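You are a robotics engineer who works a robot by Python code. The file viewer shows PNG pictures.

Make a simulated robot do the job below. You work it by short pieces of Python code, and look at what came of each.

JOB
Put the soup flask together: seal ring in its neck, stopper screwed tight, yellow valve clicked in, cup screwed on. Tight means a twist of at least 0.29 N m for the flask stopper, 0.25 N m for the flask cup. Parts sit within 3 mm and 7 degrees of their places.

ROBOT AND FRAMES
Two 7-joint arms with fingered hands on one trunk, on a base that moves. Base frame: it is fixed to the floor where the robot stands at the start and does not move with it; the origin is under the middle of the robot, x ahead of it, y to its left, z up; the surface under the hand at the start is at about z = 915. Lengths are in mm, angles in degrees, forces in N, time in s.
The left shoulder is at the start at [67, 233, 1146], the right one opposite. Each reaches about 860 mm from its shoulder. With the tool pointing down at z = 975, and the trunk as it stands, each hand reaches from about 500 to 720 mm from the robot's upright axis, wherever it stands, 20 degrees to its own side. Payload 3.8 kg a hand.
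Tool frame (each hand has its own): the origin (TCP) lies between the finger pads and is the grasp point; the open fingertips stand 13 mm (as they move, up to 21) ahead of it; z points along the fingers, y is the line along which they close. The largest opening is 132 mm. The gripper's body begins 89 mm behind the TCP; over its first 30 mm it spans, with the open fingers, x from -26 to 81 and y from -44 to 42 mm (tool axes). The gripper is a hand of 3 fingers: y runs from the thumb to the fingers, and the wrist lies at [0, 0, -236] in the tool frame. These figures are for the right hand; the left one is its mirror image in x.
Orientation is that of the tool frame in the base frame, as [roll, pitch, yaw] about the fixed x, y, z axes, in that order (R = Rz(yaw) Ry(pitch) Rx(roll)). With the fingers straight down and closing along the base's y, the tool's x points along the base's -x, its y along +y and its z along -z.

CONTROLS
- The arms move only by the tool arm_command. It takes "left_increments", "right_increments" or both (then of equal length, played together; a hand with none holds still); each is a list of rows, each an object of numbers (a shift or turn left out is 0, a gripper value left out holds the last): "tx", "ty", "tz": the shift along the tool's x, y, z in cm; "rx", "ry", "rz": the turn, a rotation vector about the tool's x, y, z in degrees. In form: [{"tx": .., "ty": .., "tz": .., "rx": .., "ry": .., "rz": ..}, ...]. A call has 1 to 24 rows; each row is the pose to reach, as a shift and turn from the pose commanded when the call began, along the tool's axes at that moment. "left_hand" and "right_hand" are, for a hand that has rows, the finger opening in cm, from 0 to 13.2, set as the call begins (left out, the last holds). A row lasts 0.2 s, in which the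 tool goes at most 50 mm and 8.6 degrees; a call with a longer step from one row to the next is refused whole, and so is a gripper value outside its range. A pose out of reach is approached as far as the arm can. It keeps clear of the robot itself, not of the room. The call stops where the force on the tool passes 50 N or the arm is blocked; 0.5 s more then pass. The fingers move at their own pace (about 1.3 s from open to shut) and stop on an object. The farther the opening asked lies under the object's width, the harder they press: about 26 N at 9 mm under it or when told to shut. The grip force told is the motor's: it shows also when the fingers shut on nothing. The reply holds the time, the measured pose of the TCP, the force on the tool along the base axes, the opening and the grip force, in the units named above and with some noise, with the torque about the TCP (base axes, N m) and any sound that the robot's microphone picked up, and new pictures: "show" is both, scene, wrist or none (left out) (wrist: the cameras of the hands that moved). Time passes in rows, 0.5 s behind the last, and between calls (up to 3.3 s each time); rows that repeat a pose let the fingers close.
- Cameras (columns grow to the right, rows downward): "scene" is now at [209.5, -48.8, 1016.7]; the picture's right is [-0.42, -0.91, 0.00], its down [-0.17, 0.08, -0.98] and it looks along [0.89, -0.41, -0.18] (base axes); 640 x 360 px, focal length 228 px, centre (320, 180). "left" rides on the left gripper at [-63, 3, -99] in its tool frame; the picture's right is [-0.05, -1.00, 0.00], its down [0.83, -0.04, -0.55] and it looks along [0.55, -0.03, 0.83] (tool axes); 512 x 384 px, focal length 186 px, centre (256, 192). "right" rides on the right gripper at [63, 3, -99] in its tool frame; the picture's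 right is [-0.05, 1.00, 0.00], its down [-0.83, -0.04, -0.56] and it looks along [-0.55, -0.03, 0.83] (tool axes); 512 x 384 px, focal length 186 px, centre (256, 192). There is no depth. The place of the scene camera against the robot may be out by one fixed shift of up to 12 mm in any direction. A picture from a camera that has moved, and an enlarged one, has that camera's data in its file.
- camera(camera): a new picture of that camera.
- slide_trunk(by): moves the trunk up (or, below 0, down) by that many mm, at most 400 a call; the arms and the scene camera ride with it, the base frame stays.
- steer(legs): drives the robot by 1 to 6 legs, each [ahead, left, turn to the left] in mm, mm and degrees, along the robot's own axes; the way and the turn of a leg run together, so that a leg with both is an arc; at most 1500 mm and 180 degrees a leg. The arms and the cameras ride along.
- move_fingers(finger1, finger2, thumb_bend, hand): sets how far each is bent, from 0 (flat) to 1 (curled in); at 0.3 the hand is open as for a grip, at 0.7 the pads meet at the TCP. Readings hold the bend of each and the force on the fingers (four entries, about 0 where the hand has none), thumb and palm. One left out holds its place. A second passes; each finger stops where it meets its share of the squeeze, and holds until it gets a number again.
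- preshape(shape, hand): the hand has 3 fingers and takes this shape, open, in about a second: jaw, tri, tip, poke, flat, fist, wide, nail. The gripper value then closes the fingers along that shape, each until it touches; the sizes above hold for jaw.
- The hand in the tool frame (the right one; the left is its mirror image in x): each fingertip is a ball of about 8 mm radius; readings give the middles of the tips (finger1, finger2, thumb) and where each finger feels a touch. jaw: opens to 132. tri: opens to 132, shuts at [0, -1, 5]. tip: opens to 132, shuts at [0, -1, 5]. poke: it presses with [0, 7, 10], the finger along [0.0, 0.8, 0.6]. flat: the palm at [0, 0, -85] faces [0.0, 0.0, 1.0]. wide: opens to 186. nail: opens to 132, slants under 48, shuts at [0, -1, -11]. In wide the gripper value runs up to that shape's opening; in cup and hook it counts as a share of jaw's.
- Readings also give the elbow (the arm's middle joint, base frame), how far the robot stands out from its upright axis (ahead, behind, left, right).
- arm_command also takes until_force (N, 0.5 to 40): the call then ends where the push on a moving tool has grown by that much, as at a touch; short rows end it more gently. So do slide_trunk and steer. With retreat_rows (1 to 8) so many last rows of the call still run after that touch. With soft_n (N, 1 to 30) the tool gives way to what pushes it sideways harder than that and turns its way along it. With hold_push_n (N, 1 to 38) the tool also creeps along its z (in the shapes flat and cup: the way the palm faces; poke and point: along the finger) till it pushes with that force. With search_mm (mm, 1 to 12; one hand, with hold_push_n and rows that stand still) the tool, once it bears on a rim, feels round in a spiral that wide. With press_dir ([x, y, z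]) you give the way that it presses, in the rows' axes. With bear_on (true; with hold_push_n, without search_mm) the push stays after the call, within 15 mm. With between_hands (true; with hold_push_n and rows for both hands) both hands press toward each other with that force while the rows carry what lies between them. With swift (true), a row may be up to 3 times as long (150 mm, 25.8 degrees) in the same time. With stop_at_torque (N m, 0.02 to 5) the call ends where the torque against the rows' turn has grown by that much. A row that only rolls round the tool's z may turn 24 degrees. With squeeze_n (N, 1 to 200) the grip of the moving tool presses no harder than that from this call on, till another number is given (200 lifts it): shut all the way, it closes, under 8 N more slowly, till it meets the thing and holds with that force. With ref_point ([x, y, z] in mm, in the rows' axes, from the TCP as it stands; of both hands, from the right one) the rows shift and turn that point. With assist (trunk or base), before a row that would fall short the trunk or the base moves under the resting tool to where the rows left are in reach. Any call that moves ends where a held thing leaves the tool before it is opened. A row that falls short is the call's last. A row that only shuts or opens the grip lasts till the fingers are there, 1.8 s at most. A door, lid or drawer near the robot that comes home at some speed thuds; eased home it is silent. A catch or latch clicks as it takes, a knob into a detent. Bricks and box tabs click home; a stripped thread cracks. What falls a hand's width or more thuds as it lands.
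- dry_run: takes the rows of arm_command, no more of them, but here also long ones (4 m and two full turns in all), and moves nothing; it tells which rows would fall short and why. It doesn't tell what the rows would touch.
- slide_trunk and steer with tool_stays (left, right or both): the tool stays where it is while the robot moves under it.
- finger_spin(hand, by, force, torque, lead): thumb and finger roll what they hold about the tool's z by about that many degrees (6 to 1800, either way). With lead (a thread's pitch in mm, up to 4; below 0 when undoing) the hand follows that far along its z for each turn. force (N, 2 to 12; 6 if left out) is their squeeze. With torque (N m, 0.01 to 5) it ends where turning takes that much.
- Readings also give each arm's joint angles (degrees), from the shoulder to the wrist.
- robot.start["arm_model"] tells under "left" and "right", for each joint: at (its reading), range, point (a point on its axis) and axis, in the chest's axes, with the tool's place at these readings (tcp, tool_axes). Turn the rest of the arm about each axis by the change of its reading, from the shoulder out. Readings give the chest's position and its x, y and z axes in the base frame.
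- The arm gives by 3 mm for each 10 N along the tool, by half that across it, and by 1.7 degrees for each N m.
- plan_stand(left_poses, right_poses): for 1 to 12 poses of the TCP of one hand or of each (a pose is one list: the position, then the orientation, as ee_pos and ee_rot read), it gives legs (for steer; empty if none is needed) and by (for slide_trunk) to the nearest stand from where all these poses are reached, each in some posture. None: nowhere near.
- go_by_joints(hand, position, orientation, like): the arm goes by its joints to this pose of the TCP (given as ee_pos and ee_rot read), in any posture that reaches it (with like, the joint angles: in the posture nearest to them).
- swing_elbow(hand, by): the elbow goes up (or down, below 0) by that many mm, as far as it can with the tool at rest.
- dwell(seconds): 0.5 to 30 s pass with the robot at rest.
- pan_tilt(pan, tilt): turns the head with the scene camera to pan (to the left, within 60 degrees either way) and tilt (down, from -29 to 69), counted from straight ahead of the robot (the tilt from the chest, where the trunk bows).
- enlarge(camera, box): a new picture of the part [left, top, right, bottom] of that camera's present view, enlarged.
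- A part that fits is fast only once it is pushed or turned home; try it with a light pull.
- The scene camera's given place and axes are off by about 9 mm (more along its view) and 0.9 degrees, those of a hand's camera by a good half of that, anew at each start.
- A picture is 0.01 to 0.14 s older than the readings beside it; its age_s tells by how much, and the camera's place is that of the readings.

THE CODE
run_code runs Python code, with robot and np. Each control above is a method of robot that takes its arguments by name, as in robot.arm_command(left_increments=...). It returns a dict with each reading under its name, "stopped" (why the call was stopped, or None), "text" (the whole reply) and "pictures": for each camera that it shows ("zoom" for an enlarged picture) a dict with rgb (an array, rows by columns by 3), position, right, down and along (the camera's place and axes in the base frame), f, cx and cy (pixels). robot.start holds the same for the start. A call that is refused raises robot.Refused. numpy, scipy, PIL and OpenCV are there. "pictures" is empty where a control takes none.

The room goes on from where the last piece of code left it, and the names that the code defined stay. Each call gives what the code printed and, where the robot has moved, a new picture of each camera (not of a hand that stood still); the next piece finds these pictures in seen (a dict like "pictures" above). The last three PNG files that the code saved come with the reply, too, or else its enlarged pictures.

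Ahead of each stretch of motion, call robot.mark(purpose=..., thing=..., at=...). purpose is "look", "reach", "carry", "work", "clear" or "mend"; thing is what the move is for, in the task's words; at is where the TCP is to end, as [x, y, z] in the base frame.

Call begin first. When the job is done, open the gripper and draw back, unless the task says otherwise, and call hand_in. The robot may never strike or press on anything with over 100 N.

Request:
begin()

```text
The code runs in /workdir/runs/start0.
time: 0.0
left_ee_pos: [437.9, -39.4, 987.6]
left_ee_rot: [-179.9, 0.0, -179.9]
left_ft_force: [0.5, 0.0, 0.3]
left_moment: [0.0, 0.0, 0.02]
left_opening: 131.9
left_finger_force: 0.1
left_shape: jaw
left_bend: [0.3, 0.3, 0.3]
left_finger forces: [0.1, 0.0, 0.1, 0.1, 0.0, 0.0]
left_fingertips: [[-12.5, 73.9, 5.3], [12.1, 74.2, 4.9], [0.6, -75.3, 3.4]]
left_joint angles: [130.8, 36.3, -90.7, 94.0, -66.8, 78.8, -8.6]
left_elbow: [365.6, 247.1, 1270.4]
right_ee_pos: [335.5, -437.4, 987.4]
right_ee_rot: [180.0, -0.1, 179.9]
right_ft_force: [0.0, -0.3, -0.3]
right_moment: [0.03, -0.01, 0.02]
right_opening: 131.8
right_finger_force: 0.0
right_shape: jaw
right_bend: [0.3, 0.3, 0.3]
right_finger forces: [0.0, 0.1, 0.0, 0.0, 0.1, 0.1]
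right_fingertips: [[12.1, 74.2, 5.3], [-12.3, 73.5, 5.5], [-0.9, -74.7, 4.3]]
right_joint angles: [-0.9, 93.3, 38.3, 119.0, -78.5, 103.5, 121.8]
right_elbow: [77.6, -561.1, 1148.9]
trunk travel left (down, up): [-425.0, 57.0]
robot x, y, heading: [-0.9, 1.6, 0.1]
stands out: [525.0, 280.0, 315.0, 631.0]
chest position: [23.1, 0.4, 1127.6]
chest axes: [[0.9395, 0.0, -0.3425], [0.0, 1.0, 0.0], [0.3425, 0.0, 0.9395]]
head pan, tilt: [-24.5, 10.5]
at 0 s; pictures: scene, right, left
```

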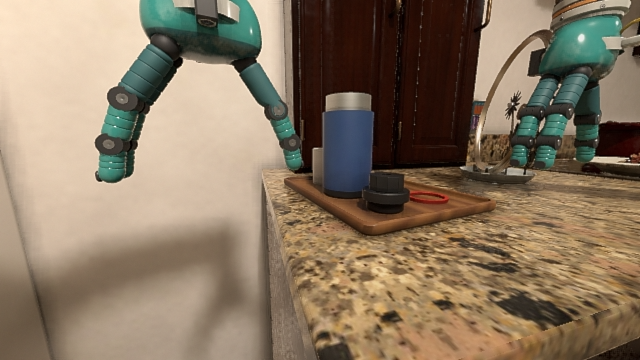

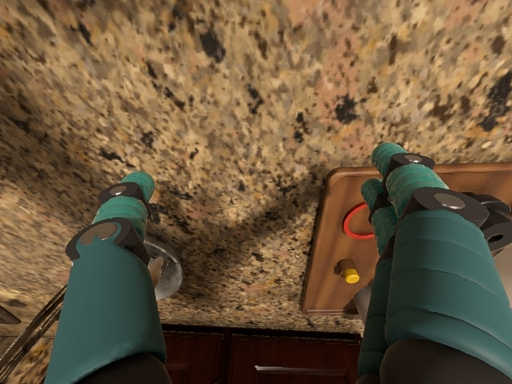

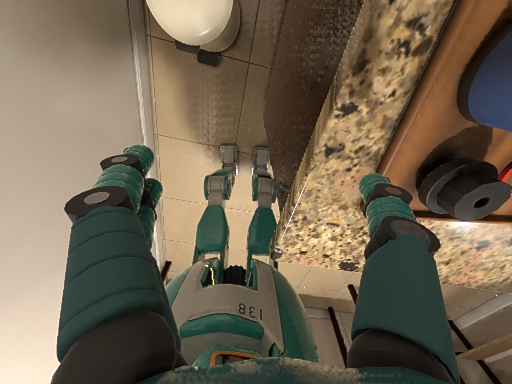

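```python
import json
from PIL import Image
s=robot.start
print(s.keys())
print(s['arm_model'])
for k,p in s['pictures'].items():
    print(k,{a:b for a,b in p.items() if a!='rgb'})
r=robot.enlarge(camera='scene',box=[270,70,510,250])
print(r['text'])
Image.fromarray(r['pictures']['zoom']['rgb']).save('a.png')
r=robot.enlarge(camera='right',box=[290,150,512,330])
Image.fromarray(r['pictures']['zoom']['rgb']).save('b.png')
r=robot.enlarge(camera='left',box=[352,60,512,240])
Image.fromarray(r['pictures']['zoom']['rgb']).save('c.png')
```

```text
dict_keys(['stopped', 'text', 'time', 'left_ee_pos', 'left_ee_rot', 'left_ft_force', 'left_moment', 'left_opening', 'left_finger_force', 'left_shape', 'left_bend', 'left_finger forces', 'left_fingertips', 'left_joint angles', 'left_elbow', 'right_ee_pos', 'right_ee_rot', 'right_ft_force', 'right_moment', 'right_opening', 'right_finger_force', 'right_shape', 'right_bend', 'right_finger forces', 'right_fingertips', 'right_joint angles', 'right_elbow', 'trunk travel left (down, up)', 'robot x, y, heading', 'stands out', 'chest position', 'chest axes', 'head pan, tilt', 'pictures', 'arm_model'])
{'left': {'at': [130.76, 36.29, -90.73, 93.97, -66.8, 78.77, -8.63], 'range': [[-66.0, 170.0], [-23.0, 147.0], [-147.0, 147.0], [2.0, 144.0], [-164.0, 164.0], [-115.0, 115.0], [-172.0, 172.0]], 'point': [[20.0, 173.9, 0.0], [35.5, 232.9, 32.2], [104.7, 245.5, 98.6], [273.8, 246.5, 250.9], [315.1, 156.0, 258.4], [356.8, -40.2, 231.8], [375.6, -40.2, 180.1]], 'axis': [[0.0, -0.9553, -0.2955], [-0.6529, -0.2239, 0.7236], [-0.7158, -0.1303, -0.6861], [0.6496, 0.2362, -0.7226], [-0.206, 0.9697, 0.1317], [0.9285, 0.1513, 0.3391], [-0.3431, 0.0004, 0.9393]], 'slides': [False, False, False, False, False, False, False], 'tcp': [437.8, -40.3, 9.8], 'tool_axes':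 [[-0.9393, -0.0012, -0.3431], [-0.001, 1.0, -0.0007], [0.3431, -0.0004, -0.9393]]}, 'right': {'at': [-0.9, 93.34, 38.35, 118.99, -78.53, 103.54, 121.79], 'range': [[-66.0, 170.0], [-23.0, 147.0], [-147.0, 147.0], [2.0, 144.0], [-164.0, 164.0], [-115.0, 115.0], [-172.0, 172.0]], 'point': [[20.0, -173.9, 0.0], [19.7, -242.9, 0.0], [19.3, -339.5, 5.6], [41.9, -563.8, 36.8], [119.5, -540.4, 94.9], [260.4, -436.7, 196.7], [279.2, -436.7, 145.0]], 'axis': [[0.0, -0.9553, 0.2955], [-0.9999, 0.0047, 0.0151], [-0.0038, -0.9983, 0.0583], [-0.6083, 0.0486, 0.7922], [0.696, 0.5122, 0.5031], [-0.4947, 0.85, -0.181], [0.3429, -0.0004, -0.9394]], 'slides': [False, False, False, False, False, False, False], 'tcp': [341.4, -436.8, -25.3], 'tool_axes': [[-0.9394, 0.0, -0.3429], [0.0002, 1.0, -0.0004], [0.3429, -0.0004, -0.9394]]}}
scene {'position': array([ 209.5,  -48.8, 1016.7]), 'right': array([-0.4152, -0.9097,  0.    ]), 'down': array([-0.1651,  0.0754, -0.9834]), 'along': array([ 0.8946, -0.4083, -0.1815]), 'f': 228.3, 'cx': 320.0, 'cy': 180.0, 'age_s': 0.034}
right {'position': array([ 272.7, -433.9, 1087.1]), 'right': array([ 0.0504,  0.9987, -0.0013]), 'down': array([ 0.8303, -0.0412,  0.5558]), 'along': array([ 0.555 , -0.0291, -0.8314]), 'f': 185.7, 'cx': 256.0, 'cy': 192.0, 'age_s': 0.026}
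left {'position': array([ 498.7,  -38.5, 1087.8]), 'right': array([ 0.0538, -0.9986,  0.0017]), 'down': array([-0.8316, -0.0438,  0.5536]), 'along': array([-0.5528, -0.0311, -0.8328]), 'f': 185.7, 'cx': 256.0, 'cy': 192.0, 'age_s': 0.046}
2.00 times; it has an f, cx and cy of its own
at 0 s; pictures: a.png, b.png, c.png
```

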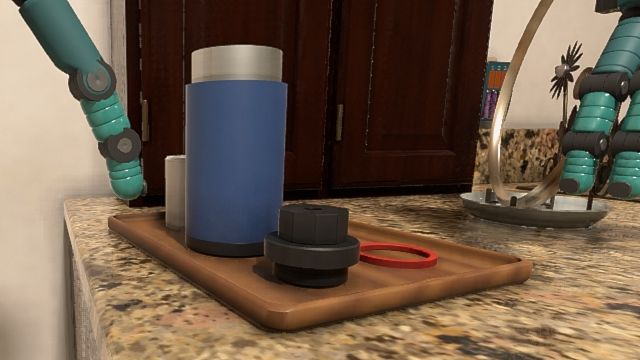

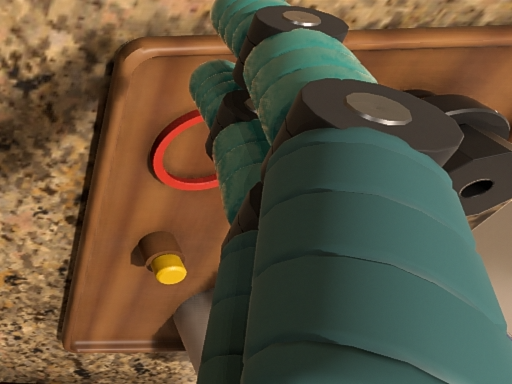

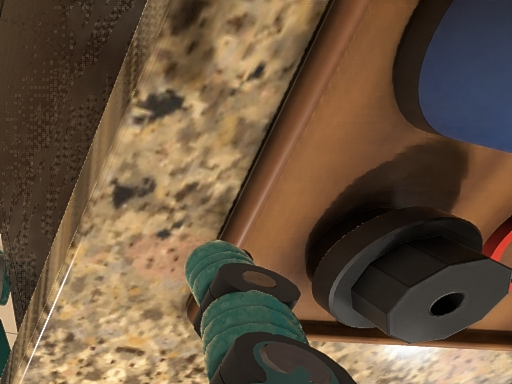

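```python
def ray(p,u,v):
    d=p['along']+p['right']*(u-p['cx'])/p['f']+p['down']*(v-p['cy'])/p['f']
    return np.array(p['position'],float),d/np.linalg.norm(d)
def onz(p,u,v,z):
    o,d=ray(p,u,v); return o+d*(z-o[2])/d[2]
def proj(p,X):
    X=np.asarray(X,float)-p['position']
    z=X@p['along']; return np.stack([p['cx']+p['f']*(X@p['right'])/z,p['cy']+p['f']*(X@p['down'])/z],-1)
def tri(*obs):
    A=np.zeros((3,3));b=np.zeros(3)
    for p,u,v in obs:
        o,d=ray(p,u,v);M=np.eye(3)-np.outer(d,d);A+=M;b+=M@o
    X=np.linalg.solve(A,b)
    return X,[float(np.linalg.norm(np.cross(X-ray(p,u,v)[0],ray(p,u,v)[1]))) for p,u,v in obs]
def zoom(cam,box,fn=None):
    r=robot.enlarge(camera=cam,box=box);p=r['pictures']['zoom']
    if fn: Image.fromarray(p['rgb']).save(fn)
    return p
z1=zoom('scene',[300,80,420,215],'a.png')
z2=zoom('scene',[350,160,457,220],'b.png')
z3=zoom('right',[315,195,400,295],'c.png')
for z in (z1,z2,z3): print(z['rgb'].shape,{a:b for a,b in z.items() if a!='rgb'})
```

```text
(360, 640, 3) {'position': array([ 209.5,  -48.8, 1016.7]), 'right': array([-0.4152, -0.9097,  0.    ]), 'down': array([-0.1651,  0.0754, -0.9834]), 'along': array([ 0.8946, -0.4083, -0.1815]), 'f': 608.7, 'cx': 213.3, 'cy': 266.7, 'age_s': 0.034}
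(360, 640, 3) {'position': array([ 209.5,  -48.8, 1016.7]), 'right': array([-0.4152, -0.9097,  0.    ]), 'down': array([-0.1651,  0.0754, -0.9834]), 'along': array([ 0.8946, -0.4083, -0.1815]), 'f': 1365.4, 'cx': -179.4, 'cy': 120.2, 'age_s': 0.034}
(384, 512, 3) {'position': array([ 272.7, -433.9, 1087.1]), 'right': array([ 0.0504,  0.9987, -0.0013]), 'down': array([ 0.8303, -0.0412,  0.5558]), 'along': array([ 0.555 , -0.0291, -0.8314]), 'f': 713.0, 'cx': -133.8, 'cy': -11.5, 'age_s': 0.026}
at 0 s; pictures: a.png, b.png, c.png
```

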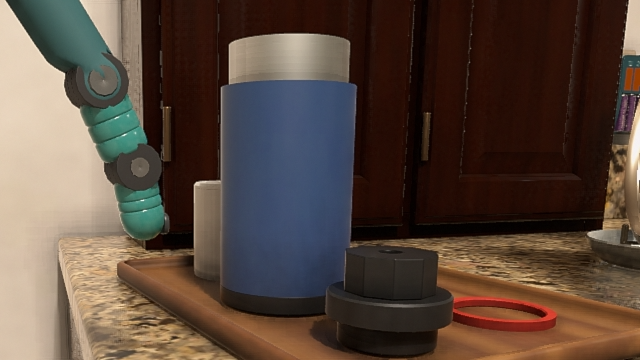

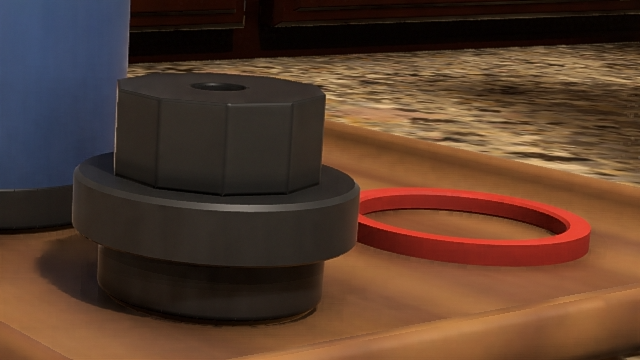

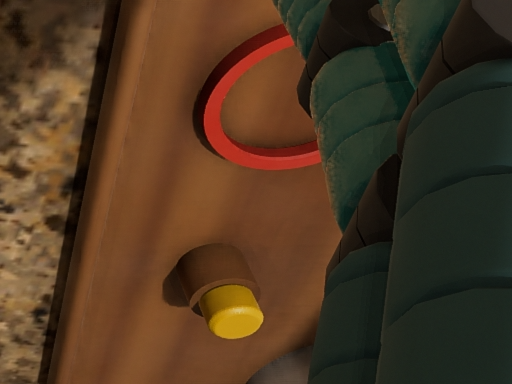

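```python
z4=zoom('left',[410,145,512,230],'a.png')
z5=zoom('right',[420,170,512,260],'b.png')
z6=zoom('left',[400,0,512,140],'c.png')
P0=s['pictures']
print(tri((z2,218,87),(P0['left'],483,202.5)))
for z in (915,920,925):
    print(z,'ring scene',onz(z2,591,232,z+4),onz(z2,470,188,z+4),onz(z2,490,245,z+4))
    print('ring right',onz(z3,204,115,z+4),onz(z3,275,170,z+4))
    print('stopper bottom front',onz(z2,210,323,z))
    print('flask bottom front',onz(z1,280,317,z))
    print('valve holder', onz(z3,205,275,z))
```

```text
(array([ 418.12751738, -227.50469746,  971.4855629 ]), [3.59965253957246, 3.5996525395723795])
915 ring scene [ 450.67725709 -390.1276969   919.        ] [ 501.72342495 -403.92456867  919.        ] [ 452.84733041 -353.86789104  919.        ]
ring right [ 439.14587974 -333.79557887  919.        ] [ 466.25727653 -304.16869091  919.        ]
stopper bottom front [ 442.87390015 -252.6392313   915.        ]
flask bottom front [ 532.85672654 -242.99829811  915.        ]
valve holder [ 530.72451536 -312.6317021   915.        ]
920 ring scene [ 438.33451108 -372.65954455  924.        ] [ 486.7682855  -385.75033281  924.        ] [ 440.3935264  -338.25540941  924.        ]
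ring right [ 434.19508022 -336.77310478  924.        ] [ 460.50007021 -308.0274449   924.        ]
stopper bottom front [ 431.40025708 -242.61763684  920.        ]
flask bottom front [ 516.95914903 -233.4506925   920.        ]
valve holder [ 523.22816105 -316.15489495  920.        ]
925 ring scene [ 425.99176507 -355.1913922   929.        ] [ 471.81314604 -367.57609695  929.        ] [ 427.93972239 -322.64292778  929.        ]
ring right [ 429.24428071 -339.75063069  929.        ] [ 454.74286389 -311.88619889  929.        ]
stopper bottom front [ 419.926614   -232.59604238  925.        ]
flask bottom front [ 501.06157152 -223.90308689  925.        ]
valve holder [ 515.73180674 -319.6780878   925.        ]
at 0 s; pictures: a.png, b.png, c.png
```

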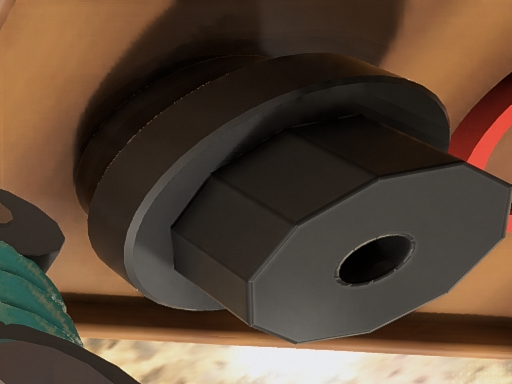

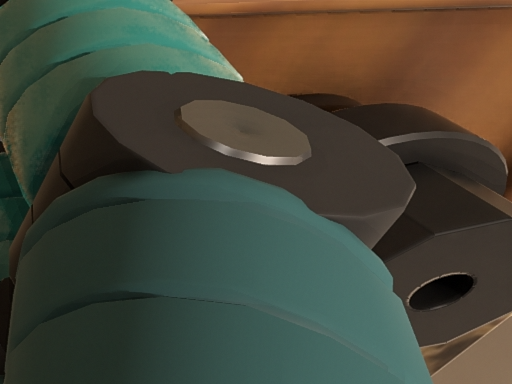

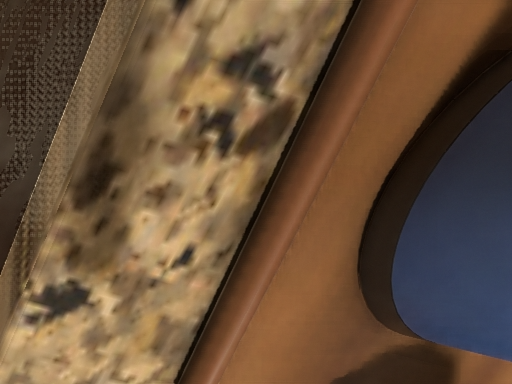

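```python
X,e=tri((z4,376,260),(z5,441,292));print(X,e)
print(proj(z2,X), proj(P0['scene'],X))
print(tri((z4,376,260),(z5,441,292),(z2,218,87)))
for uv in [(250,282),(298,224),(376,177),(464,164),(297,343),(253,323)]:
    q=onz(z4,*uv,X[2]);print(q,np.linalg.norm(q-X),np.degrees(np.arctan2(*(q-X)[[1,0]])))
for uv in [(336,280),(415,240)]:
    q=onz(z4,*uv,X[2]);print('hole',np.linalg.norm(q-X))
# tray corners
for z in (925,930):
    print('right',[onz(P0['right'],*uv,z).round() for uv in [(331,169),(303,313),(510,164)]])
    print('left',[onz(P0['left'],*uv,z).round() for uv in [(449,0),(383,160),(415,214),(510,214)]])
    print('scene',[onz(P0['scene'],*uv,z).round() for uv in [(285,179),(370,226),(496,202)]])
print('counter', [onz(P0['scene'],*uv,915).round() for uv in [(262,172),(290,265),(315,345)]], [onz(P0['left'],*uv,915).round() for uv in [(372,0),(316,170),(276,250),(360,266)]])
```

```text
[ 416.87904205 -221.92196671  968.92094811] [3.071180532903943, 3.0711805329040343]
[188.57743698 118.62388372] [381.52720731 179.73646745]
(array([ 415.17874965, -225.09322622,  971.2722565 ]), [4.644171272212674, 3.560919678553674, 4.259037460511833])
[ 413.20712442 -205.03227282  968.92094811] 17.284233818399517 102.26556747454653
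[ 425.92153438 -205.12299765  968.92094811] 19.078050981642853 61.707458325270125
[ 435.73400838 -211.68611954  968.92094811] 21.454191266547184 28.496328685620774
[ 438.90197932 -224.34641012  968.92094811] 22.155985470271983 -6.282234676205813
[ 399.40022421 -223.49883023  968.92094811] 17.54980260493086 -174.84497714550355
[ 403.80870218 -211.87521181  968.92094811] 16.485480526484007 142.45166308392746
hole 2.9323527351760506
hole 9.055843161715606
right [array([ 358., -366.,  925.]), array([ 655., -366.,  925.]), array([ 361., -196.,  925.])]
left [array([ 541., -157.,  925.]), array([ 433., -163.,  925.]), array([ 370., -228.,  925.]), array([ 376., -337.,  925.])]
scene [array([ 706., -188.,  925.]), array([ 396., -192.,  925.]), array([ 395., -415.,  925.])]
right [array([ 355., -368.,  930.]), array([ 644., -368.,  930.]), array([ 358., -204.,  930.])]
left [array([ 540., -154.,  930.]), array([ 435., -159.,  930.]), array([ 374., -222.,  930.]), array([ 380., -328.,  930.])]
scene [array([ 679., -181.,  930.]), array([ 385., -184.,  930.]), array([ 385., -395.,  930.])]
counter [array([ 905., -173.,  915.]), array([374., -97., 915.]), array([299., -87., 915.])] [array([ 541., -114.,  915.]), array([ 415., -106.,  915.]), array([287., -78., 915.]), array([ 257., -210.,  915.])]
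at 0 s; pictures: none, as the robot has not moved
```

```python
def circfit(P):
    P=np.asarray(P)[:,:2];A=np.c_[2*P,np.ones(len(P))];b=(P**2).sum(1)
    c=np.linalg.lstsq(A,b,rcond=None)[0];r=np.sqrt(c[2]+c[0]**2+c[1]**2)
    return c[:2].round(1),round(r,1),np.round(np.linalg.norm(P-c[:2],axis=1)-r,1)
for z in (918,921,924,927):
    print(z,'flask left',circfit([onz(z6,*uv,z) for uv in [(360,265),(368,215),(400,158),(450,100),(500,58),(375,315),(400,333)]]))
    print('   flask scene',circfit([onz(z1,*uv,z) for uv in [(220,297),(232,309),(255,315),(285,317),(310,316),(326,313)]]))
    print('   ring right top outer',circfit([onz(z3,*uv,z+4.5) for uv in [(204,118),(212,88),(240,60),(285,37),(215,148),(245,166),(280,170),(318,164)]]))
    print('   cup left bottom',onz(z1,194,271,z),onz(z1,219,281,z))
z7=zoom('scene',[296,135,340,195],'a.png')
z8=zoom('right',[340,270,400,330],'b.png')
z9=zoom('scene',[310,85,390,125],'c.png')
```

```text
918 flask left (array([ 508.3, -235.9]), np.float64(38.1), array([-0.6,  0.5,  0.3, -0. , -0.2, -0.4,  0.4]))
   flask scene (array([ 560. , -259.4]), np.float64(42.2), array([ 0.5, -1.3,  0.6,  0.4,  0.4, -0.6]))
   ring right top outer (array([ 432.2, -305.9]), np.float64(30.2), array([-0.1,  0.7,  0.2, -0.5, -0.4, -0.3, -0. ,  0.4]))
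   cup left bottom [ 684.33524524 -247.26303204  918.        ] [ 637.30689319 -249.01810319  918.        ]
921 flask left (array([ 508.1, -232.4]), np.float64(37.5), array([-0.6,  0.5,  0.2, -0. , -0.2, -0.4,  0.4]))
   flask scene (array([ 549.4, -253. ]), np.float64(40.9), array([ 0.5, -1.3,  0.6,  0.4,  0.4, -0.6]))
   ring right top outer (array([ 429.2, -308.3]), np.float64(29.6), array([-0.1,  0.7,  0.2, -0.5, -0.4, -0.3, -0. ,  0.4]))
   cup left bottom [ 669.90256301 -241.23072103  921.        ] [ 624.30364415 -242.93244656  921.        ]
924 flask left (array([ 507.9, -228.9]), np.float64(36.8), array([-0.6,  0.5,  0.2, -0. , -0.2, -0.4,  0.4]))
   flask scene (array([ 538.7, -246.6]), np.float64(39.6), array([ 0.5, -1.3,  0.5,  0.4,  0.4, -0.6]))
   ring right top outer (array([ 426.3, -310.6]), np.float64(29.1), array([-0.1,  0.7,  0.2, -0.5, -0.4, -0.3, -0. ,  0.3]))
   cup left bottom [ 655.46988078 -235.19841003  924.        ] [ 611.30039512 -236.84678993  924.        ]
927 flask left (array([ 507.8, -225.5]), np.float64(36.1), array([-0.5,  0.5,  0.2, -0. , -0.2, -0.3,  0.4]))
   flask scene (array([ 528.1, -240.2]), np.float64(38.3), array([ 0.5, -1.2,  0.5,  0.4,  0.4, -0.6]))
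   ring right top outer (array([ 423.4, -312.9]), np.float64(28.5), array([-0.1,  0.7,  0.2, -0.5, -0.4, -0.3, -0. ,  0.3]))
   cup left bottom [ 641.03719856 -229.16609902  927.        ] [ 598.29714609 -230.7611333   927.        ]
at 0 s; pictures: a.png, b.png, c.png
```

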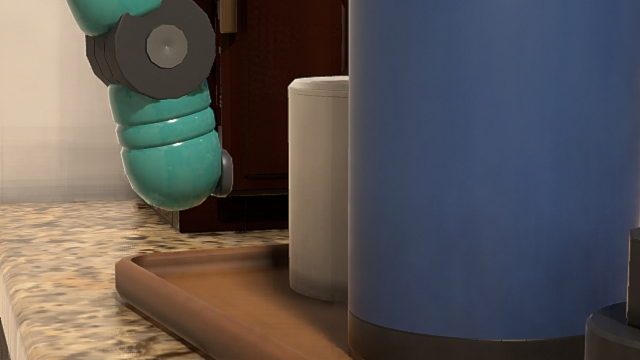

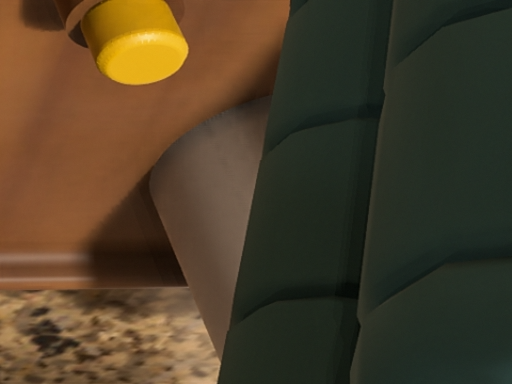

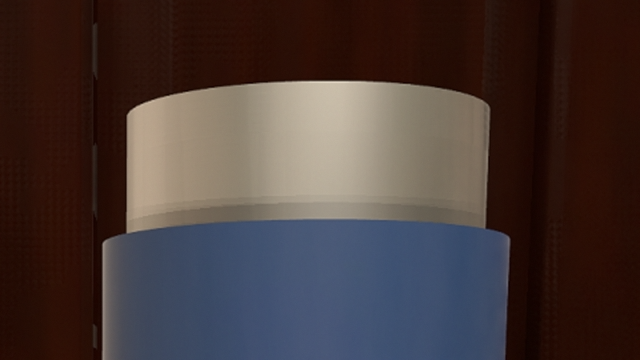

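```python
from scipy.spatial.transform import Rotation as Ro, Slerp
def Rm(rpy): return Ro.from_euler('xyz',rpy,degrees=True).as_matrix()
def rpy(R): return Ro.from_matrix(R).as_euler('xyz',degrees=True)
def Rdown(psi): return Ro.from_euler('z',psi,degrees=True).as_matrix()@np.diag([-1.,1,-1])
last=s
def meas(h,r=None):
    r=r or last; return np.array(r[h+'_ee_pos'],float),Rm(r[h+'_ee_rot'])
cmd={h:meas(h) for h in ('left','right')}
def row(h,p,R):
    p0,R0=cmd[h]; t=R0.T@(np.asarray(p,float)-p0)/10; w=Ro.from_matrix(R0.T@R).as_rotvec(degrees=True)
    return dict(tx=float(t[0]),ty=float(t[1]),tz=float(t[2]),rx=float(w[0]),ry=float(w[1]),rz=float(w[2]))
def dry(h,poses):
    r=robot.dry_run(**{h+'_increments':[row(h,p,R) for p,R in poses]}); print(r['text']); return r
# kinematic model
AM=s['arm_model']
def fk(h,q,r=None):
    r=r or last; m=AM[h]; T=np.eye(4); pts=[]
    for i in range(7):
        a=np.array(m['axis'][i]);a/=np.linalg.norm(a);c=np.array(m['point'][i])
        pts.append((T@np.r_[c,1])[:3])
        R=Ro.from_rotvec(a*np.radians(q[i]-m['at'][i])).as_matrix();E=np.eye(4);E[:3,:3]=R;E[:3,3]=c-R@c;T=T@E
    p=(T@np.r_[m['tcp'],1])[:3];R=T[:3,:3]@np.array(m['tool_axes']).T
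    C=np.array(r['chest axes']).T;c0=np.array(r['chest position'])
    return c0+C@p,C@R,[c0+C@x for x in pts]
for h in ('left','right'):
    p,R,pts=fk(h,s[h+'_joint angles']);print(p,rpy(R),np.round(pts))
dry('right',[([400,-350,1090],Rdown(60)),([430,-308,1020],Rdown(90)),([430,-308,930],Rdown(90)),([430,-308,1100],Rdown(90)),([515,-235,1100],Rdown(90)),([515,-235,1070],Rdown(90))])
dry('right',[([400,-350,1090],Rdown(60)),([416,-224,1050],Rdown(150)),([416,-224,960],Rdown(240)),([416,-224,1130],Rdown(240)),([515,-235,1130],Rdown(240)),([515,-235,1090],Rdown(240)),([515,-235,1090],Rdown(120)),([515,-235,1090],Rdown(0))])
dry('right',[([400,-350,1090],Rdown(60)),([520,-316,1100],Rdown(90)),([520,-316,945],Rdown(90)),([520,-316,1130],Rdown(90)),([612,-250,1130],Rdown(90)),([612,-250,975],Rdown(90)),([612,-250,1180],Rdown(90)),([515,-235,1180],Rdown(90))])
```

```text
[437.63122793 -39.94848551 987.26326203] [-1.79985052e+02  6.89609211e-02 -1.79942917e+02] [[  42.  174. 1121.]
 [  67.  233. 1146.]
 [ 155.  246. 1184.]
 [ 366.  247. 1270.]
 [ 407.  156. 1263.]
 [ 437.  -40. 1224.]
 [ 437.  -40. 1169.]]
[ 335.06031281 -436.1777749   986.51394551] [ 1.79944769e+02 -8.09175329e-03  1.79988029e+02] [[  42. -174. 1121.]
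 [  42. -242. 1121.]
 [  43. -339. 1126.]
 [  75. -563. 1148.]
 [ 168. -540. 1176.]
 [ 335. -436. 1223.]
 [ 335. -436. 1168.]]
right hand would fall short: row 5, 6 (row 5: joint 2 at its end (1 is at the shoulder); short by 19.0 mm and 0.0 degrees; another posture of the arm reaches the last pose; with assist the robot looks for a place from which the rows are in reach)
right fingertips at the last pose, as now bent (base frame): [[440.0, -246.0, 1065.0], [440.0, -222.0, 1065.0], [589.0, -234.0, 1067.0]]
right hand would fall short: row 3, 4, 5, 6, 7, 8 (row 3: joint 2, 7 at its end (1 is at the shoulder); short by 28.0 mm and 84.0 degrees; another posture of the arm reaches the last pose; with assist the robot looks for a place from which the rows are in reach)
right fingertips at the last pose, as now bent (base frame): [[502.0, -160.0, 1085.0], [526.0, -160.0, 1085.0], [514.0, -309.0, 1086.0]]
right hand would fall short: row 5, 6, 7, 8 (row 5: joint 2 at its end (1 is at the shoulder); short by 104.0 mm and 0.0 degrees; another posture of the arm reaches the last pose; with assist the robot looks for a place from which the rows are in reach)
right fingertips at the last pose, as now bent (base frame): [[440.0, -246.0, 1175.0], [440.0, -222.0, 1175.0], [589.0, -234.0, 1177.0]]
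at 0 s; pictures: scene
```

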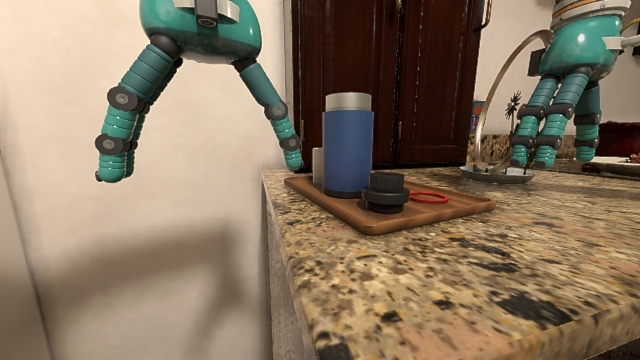

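```python
def pose(p,R): return [float(x) for x in p]+[float(x) for x in rpy(R)]
def Rside(bear,pitch=0,flip=False):
    # tool z horizontal at bearing, pitched down by pitch; left hand: camera (tool -x) up
    z=np.array([np.cos(np.radians(bear))*np.cos(np.radians(pitch)),np.sin(np.radians(bear))*np.cos(np.radians(pitch)),-np.sin(np.radians(pitch))])
    x=np.array([0,0,-1.]);x=x-z*(x@z);x/=np.linalg.norm(x)
    if flip:x=-x
    return np.c_[x,np.cross(z,x),z]
RP=[pose([430,-308,930],Rdown(90)),pose([416,-224,960],Rdown(90)),pose([416,-224,1130],Rdown(90)),pose([515,-235,1130],Rdown(90)),pose([612,-250,975],Rdown(90)),pose([612,-250,1160],Rdown(90)),pose([515,-235,1160],Rdown(90))]
LP=[pose([515,-235,1005],Rside(-70))]
r=robot.plan_stand(left_poses=LP,right_poses=RP);print(r['text'],{k:v for k,v in r.items() if k not in('text','pictures')})
r=dry('right',[([430,-330,1010],Rdown(60)),([430,-308,1020],Rdown(90)),([430,-308,930],Rdown(90)),([430,-308,1100],Rdown(90)),([515,-235,1100],Rdown(90)),([515,-235,1070],Rdown(90))])
print({k:v for k,v in r.items() if k not in('text','pictures')})
from scipy.optimize import least_squares
def ik(h,p,R,q0,r=None,w=0.02):
    lo,hi=np.array(AM[h]['range']).T
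    def f(q):
        pp,RR,_=fk(h,q,r);return np.r_[pp-p,Ro.from_matrix(RR@R.T).as_rotvec()*200,w*(q-q0)]
    o=least_squares(f,np.clip(q0,lo+1,hi-1),bounds=(lo,hi));return o.x,np.linalg.norm(o.fun[:6])
q=np.array([100,50,-60,90,-60,80,0.])
for p,psi in [([430,-308,1080],90),([430,-308,930],90),([430,-308,1100],90),([515,-235,1100],90),([416,-224,960],90),([416,-224,1130],90),([612,-250,975],90),([612,-250,1160],90)]:
    q,e=ik('right',np.array(p,float),Rdown(psi),q);print(p,psi,q.round(),round(e,1),fk('right',q)[2][3].round())
```

```text
code7:10: UserWarning: Gimbal lock detected. Setting third angle to zero since it is not possible to uniquely determine all angles.
  LP=[pose([515,-235,1005],Rside(-70))]
legs: [[0.0, -75.0, 0.0], [0.0, 0.0, 15.0]]
by: 0.0 {'stopped': None, 'legs': [[0.0, -75.0, 0.0], [0.0, 0.0, 15.0]], 'by': 0.0}
right hand would fall short: row 5, 6 (row 5: joint 2 at its end (1 is at the shoulder); short by 19.0 mm and 0.0 degrees; another posture of the arm reaches the last pose; with assist the robot looks for a place from which the rows are in reach)
right fingertips at the last pose, as now bent (base frame): [[440.0, -246.0, 1065.0], [440.0, -222.0, 1065.0], [589.0, -234.0, 1067.0]]
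{'stopped': None, 'right hand would fall short': 'row 5, 6 (row 5: joint 2 at its end (1 is at the shoulder); short by 19.0 mm and 0.0 degrees; another posture of the arm reaches the last pose; with assist the robot looks for a place from which the rows are in reach)', 'right fingertips at the last pose, as now bent (base frame)': [[440.0, -246.0, 1065.0], [440.0, -222.0, 1065.0], [589.0, -234.0, 1067.0]]}
[430, -308, 1080] 90 [109.  89. -62. 109. -68. 105.  49.] 0.0 [ 221. -505. 1231.]
[430, -308, 930] 90 [ 93.  90. -69. 118. -81.  84.  50.] 0.0 [ 218. -517. 1191.]
[430, -308, 1100] 90 [111.  89. -61. 107. -67. 107.  49.] 0.0 [ 224. -501. 1237.]
[515, -235, 1100] 90 [116.  69. -66.  88. -74. 108.  49.] 0.0 [ 309. -428. 1237.]
[416, -224, 960] 90 [101.  80. -69. 122. -79.  89.  66.] 0.0 [ 268. -484. 1194.]
[416, -224, 1130] 90 [119.  78. -61. 108. -63. 109.  64.] 0.0 [ 270. -460. 1255.]
[612, -250, 975] 90 [108.  58. -74.  68. -83.  95.  34.] 0.0 [ 349. -390. 1184.]
[612, -250, 1160] 90 [127.  50. -74.  42. -82. 114.  22.] 0.0 [ 350. -326. 1273.]
at 0 s; pictures: scene
```

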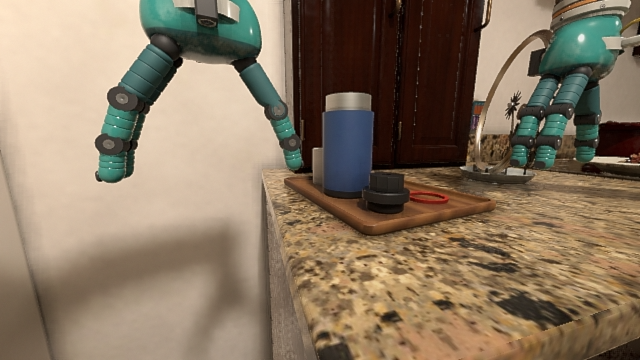

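```python
import warnings; warnings.filterwarnings('ignore')
r=robot.plan_stand(right_poses=RP);print('right',r['text'])
for b,pt in [(-90,10),(-70,10),(-50,10),(-90,25),(-70,25),(-50,25),(-90,0.5),(-70,0.5)]:
    R=Rside(b,pt)
    r=robot.plan_stand(left_poses=[pose([515,-235,1005],R)])
    q,e=ik('left',np.array([515,-235,1005.]),R,np.array(s['left_joint angles']))
    print(b,pt,r['legs'],r['by'],q.round(),round(e,1),fk('left',q)[2][3].round())
    r=robot.dry_run(left_increments=[row('left',np.array([515,-235,1005.])-R[:,2]*110,R),row('left',[515,-235,1005],R)]);print('    ',r['text'].split('\n')[0])
for i,x in enumerate(RP):
    r=robot.plan_stand(right_poses=[x]);print(x[:3],r['legs'],r['by'])
```

```text
right legs: [[0.0, 0.0, 30.0]]
by: 0.0
-90 10 [] -100.0 [ 116.   30. -105.   80. -128.  -27.  -44.] 0.0 [ 391.  237. 1176.]
     every row is in reach
-70 10 [] 0.0 [  87.   29.  -66.   97. -150.   20.  -48.] 0.0 [ 373.  276. 1030.]
     every row is in reach
-50 10 [] 0.0 [  53.  -11.  -26.  102. -164.   53.  -95.] 15.5 [219. 130. 863.]
     left hand would fall short: row 1, 2 (row 1: joint 5 at its end (1 is at the shoulder); short by 17.0 mm and 13.0 degrees; another posture of the arm reaches the last pose; with assist the robot looks for a place from which the rows are in reach)
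-90 25 [] -100.0 [  95.   26.  -60.   79.  -75.   39. -123.] 0.0 [ 385.  246. 1068.]
     every row is in reach
-70 25 [] 0.0 [ 109.   33.  -82.   95. -129.   23.  -45.] 0.0 [ 392.  258. 1148.]
     every row is in reach
-50 25 [] 0.0 [ 112.   27.  -84.  102. -154.   48.   -9.] 0.0 [ 392.  223. 1158.]
     every row is in reach
-90 0.5 [] -100.0 [ 107.   30.  -98.   78. -127.  -31.  -51.] 0.0 [ 392.  247. 1126.]
     every row is in reach
-70 0.5 [] 0.0 [  76.   24.  -57.   95. -152.   14.  -60.] 0.0 [343. 269. 964.]
     every row is in reach
[430.0, -308.0, 930.0] [] 0.0
[416.0, -224.0, 960.0] [] 0.0
[416.0, -224.0, 1130.0] [] 0.0
[515.0, -235.0, 1130.0] [[0.0, 0.0, 15.0]] 0.0
[612.0, -250.0, 975.0] [[0.0, 0.0, 30.0]] 0.0
[612.0, -250.0, 1160.0] [[0.0, 0.0, 60.0]] 0.0
[515.0, -235.0, 1160.0] [[0.0, 0.0, 15.0]] 0.0
at 0 s; pictures: scene
```

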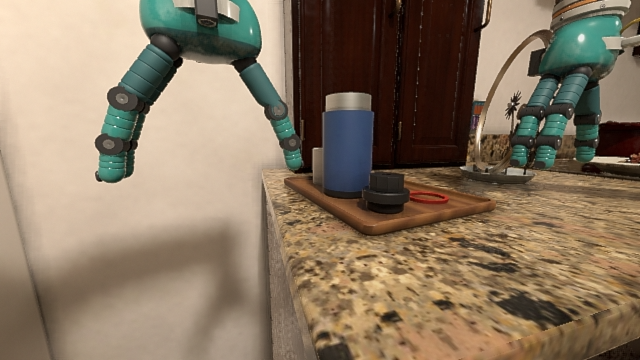

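```python
q0=np.array(s['right_joint angles'])
tp=np.array([425,-315,1090.])
qs={}
for like in ([115,70,-70,105,-65,100,95.],[120,60,-80,105,-60,90,90.],[100,85,-55,105,-65,105,95.]):
    q,e=ik('right',tp,Rdown(45),np.array(like));print(q.round(),e,fk('right',q)[2][3].round())
    for t in np.linspace(0,1,6):
        p,R,pts=fk('right',q0+(q-q0)*t);print('   ',p.round(),'tilt',np.degrees(np.arccos(-R[2,2])).round(),pts[3].round())
print('dish',onz(P0['scene'],497,180,918).round(),onz(P0['right'],180,270,925).round(), 'cabinet',onz(P0['right'],250,326,915).round())
# does a higher trunk help?
for p in ([612,-250,1180],[612,-250,1200],[612,-250,1230],[560,-250,1250]):
    r=robot.dry_run(right_increments=[row('right',p,Rdown(45))]);print(p,r['text'].split('\n')[0])
z=zoom('scene',[80,120,160,195],'a.png')
z=zoom('scene',[495,105,585,180],'b.png')
```

```text
[115.  92. -68. 109. -67. 104.  92.] 0.0025305765751108527 [ 210. -506. 1244.]
    [ 335. -436.  987.] tilt nan [  75. -563. 1148.]
    [ 362. -403.  988.] tilt 4.0 [ 113. -559. 1139.]
    [ 386. -370. 1000.] tilt 6.0 [ 152. -549. 1147.]
    [ 406. -343. 1023.] tilt 5.0 [ 185. -536. 1169.]
    [ 419. -324. 1053.] tilt 3.0 [ 205. -521. 1203.]
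    [ 425. -315. 1090.] tilt nan [ 210. -506. 1244.]
[124.  92. -79. 109. -65. 101.  91.] 0.0032043820114451027 [ 204. -504. 1257.]
    [ 335. -436.  987.] tilt nan [  75. -563. 1148.]
    [ 364. -399.  986.] tilt 4.0 [ 116. -558. 1140.]
    [ 389. -364.  998.] tilt 6.0 [ 157. -548. 1151.]
    [ 408. -336. 1021.] tilt 5.0 [ 188. -533. 1177.]
    [ 420. -319. 1052.] tilt 3.0 [ 205. -518. 1215.]
    [ 425. -315. 1090.] tilt nan [ 204. -504. 1257.]
[104.  89. -53. 108. -69. 109.  94.] 0.000703324886589057 [ 222. -508. 1222.]
    [ 335. -436.  987.] tilt nan [  75. -563. 1148.]
    [ 359. -408.  990.] tilt 4.0 [ 109. -560. 1137.]
    [ 382. -379. 1003.] tilt 5.0 [ 146. -551. 1140.]
    [ 402. -352. 1024.] tilt 5.0 [ 181. -539. 1156.]
    [ 417. -330. 1054.] tilt 3.0 [ 207. -524. 1184.]
    [ 425. -315. 1090.] tilt nan [ 222. -508. 1222.]
dish [ 521. -654.  918.] [ 512. -557.  925.] cabinet [ 734. -470.  915.]
[612, -250, 1180] right hand would fall short: row 1 (row 1: joint 2 at its end (1 is at the shoulder); short by 117.0 mm and 13.0 degrees; another posture of the arm reaches the last pose; with assist the robot looks for a place from which the rows are in reach)
[612, -250, 1200] right hand would fall short: row 1 (row 1: joint 2 at its end (1 is at the shoulder); short by 124.0 mm and 14.0 degrees; another posture of the arm reaches the last pose; with assist the robot looks for a place from which the rows are in reach)
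[612, -250, 1230] right hand would fall short: row 1 (row 1: joint 2 at its end (1 is at the shoulder); short by 136.0 mm and 15.0 degrees; no clear posture reaches the last pose from here; it does with the base 100.0 mm ahead and 0.0 to the left; it does with the tool turned by [0.0, -15.0, 0.0] degrees about the base axes; with assist the robot looks for a place from which the rows are in reach)
[560, -250, 1250] right hand would fall short: row 1 (row 1: joint 2 at its end (1 is at the shoulder); short by 104.0 mm and 12.0 degrees; another posture of the arm reaches the last pose; with assist the robot looks for a place from which the rows are in reach)
at 0 s; pictures: scene, a.png, b.png
```

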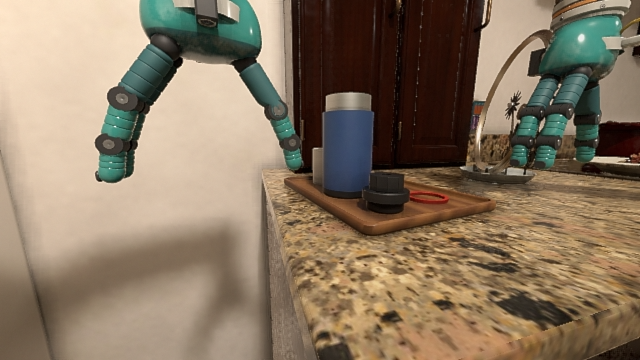

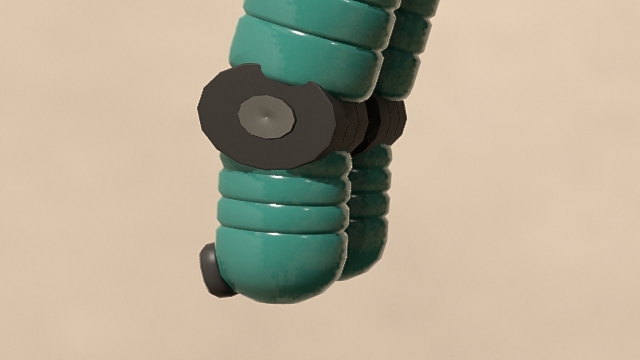

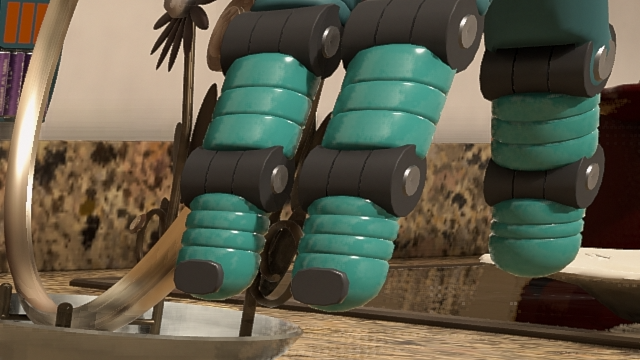

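```python
log=[('start',s['pictures']['right'],meas('right',s))]
def show(r,hs=('left','right')):
    print('t',r.get('time'),'stopped:',r['stopped'])
    for h in hs:
        print(h,r[h+'_ee_pos'],r[h+'_ee_rot'],'F',r[h+'_ft_force'],'M',r[h+'_moment'],'open',r[h+'_opening'],'grip',r[h+'_finger_force'],'q',r[h+'_joint angles'])
    std=set(s.keys())
    for k,v in r.items():
        if k not in std: print('  ',k,':',v)
robot.mark(purpose='reach',thing='seal ring',at=[430,-308,930])
r=robot.go_by_joints(hand='right',position=[425,-315,1090],orientation=[float(x) for x in rpy(Rdown(45))],like=[118,90,-72,109,-66,103,92])
last=r;print(r['text'])
cmd['right']=(np.array([425,-315,1090.]),Rdown(45))
pA=robot.camera(camera='right')['pictures']['right'];log.append(('A',pA,meas('right')))
```

```text
time: 4.7
left_ee_pos: [437.8, -39.3, 987.9]
left_ee_rot: [-179.9, 0.1, -179.9]
left_ft_force: [-0.1, -0.3, 0.2]
left_moment: [-0.02, 0.02, -0.01]
left_opening: 131.9
left_finger_force: 0.0
left_shape: jaw
left_bend: [0.3, 0.3, 0.3]
left_finger forces: [0.0, 0.0, 0.1, 0.0, 0.0, 0.0]
left_fingertips: [[-12.5, 73.9, 5.3], [12.1, 74.2, 4.9], [0.6, -75.3, 3.4]]
left_joint angles: [131.1, 36.2, -91.4, 93.9, -66.4, 78.3, -8.9]
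left_elbow: [365.1, 245.6, 1271.1]
right_ee_pos: [424.2, -315.2, 1090.3]
right_ee_rot: [179.9, -0.2, -135.2]
right_ft_force: [-0.7, 0.1, 0.8]
right_moment: [-0.02, 0.03, -0.03]
right_opening: 131.8
right_finger_force: 0.1
right_shape: jaw
right_bend: [0.3, 0.3, 0.3]
right_finger forces: [0.1, 0.0, 0.0, 0.0, 0.0, 0.0]
right_fingertips: [[12.1, 74.2, 5.3], [-12.3, 73.5, 5.5], [-0.9, -74.7, 4.3]]
right_joint angles: [116.0, 91.5, -69.6, 108.6, -66.6, 103.5, 92.2]
right_elbow: [207.9, -504.4, 1245.5]
trunk travel left (down, up): [-425.0, 57.0]
robot x, y, heading: [-0.9, 1.6, 0.1]
stands out: [525.0, 280.0, 314.0, 578.0]
chest position: [22.7, -0.4, 1129.8]
chest axes: [[0.9401, 0.0, -0.3408], [0.0, 1.0, -0.0001], [0.3408, 0.0, 0.9401]]
head pan, tilt: [-24.5, 10.5]
at 5 s; pictures: scene, right
```

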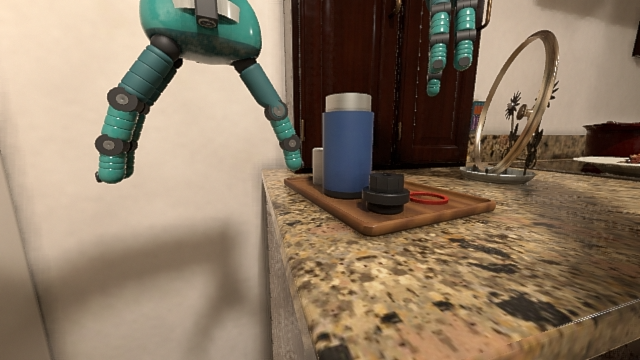

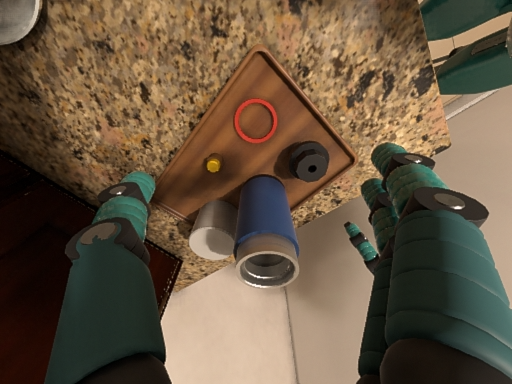

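```python
A1=zoom('right',[224,228,309,292],'a.png')
A2=zoom('right',[213,89,298,153],'b.png')
A3=zoom('right',[180,130,350,265],'c.png')
A4=zoom('right',[268,130,353,194],'a4.png')
A5=zoom('right',[171,132,256,196],'a5.png')
A6=zoom('right',[171,198,256,262],'a6.png')
from PIL import ImageDraw
def big(p,fn,k=2): Image.fromarray(p['rgb']).resize((p['rgb'].shape[1]*k,p['rgb'].shape[0]*k),Image.LANCZOS).save(fn)
big(A1,'a.png');
im=Image.new('RGB',(1024,768))
for i,p in enumerate((A2,A4,A5,A6)): im.paste(Image.fromarray(p['rgb']),(512*(i%2),384*(i//2)))
im.save('b.png');big(A3,'c.png')
```

```text
at 5 s; pictures: a.png, b.png, c.png
```

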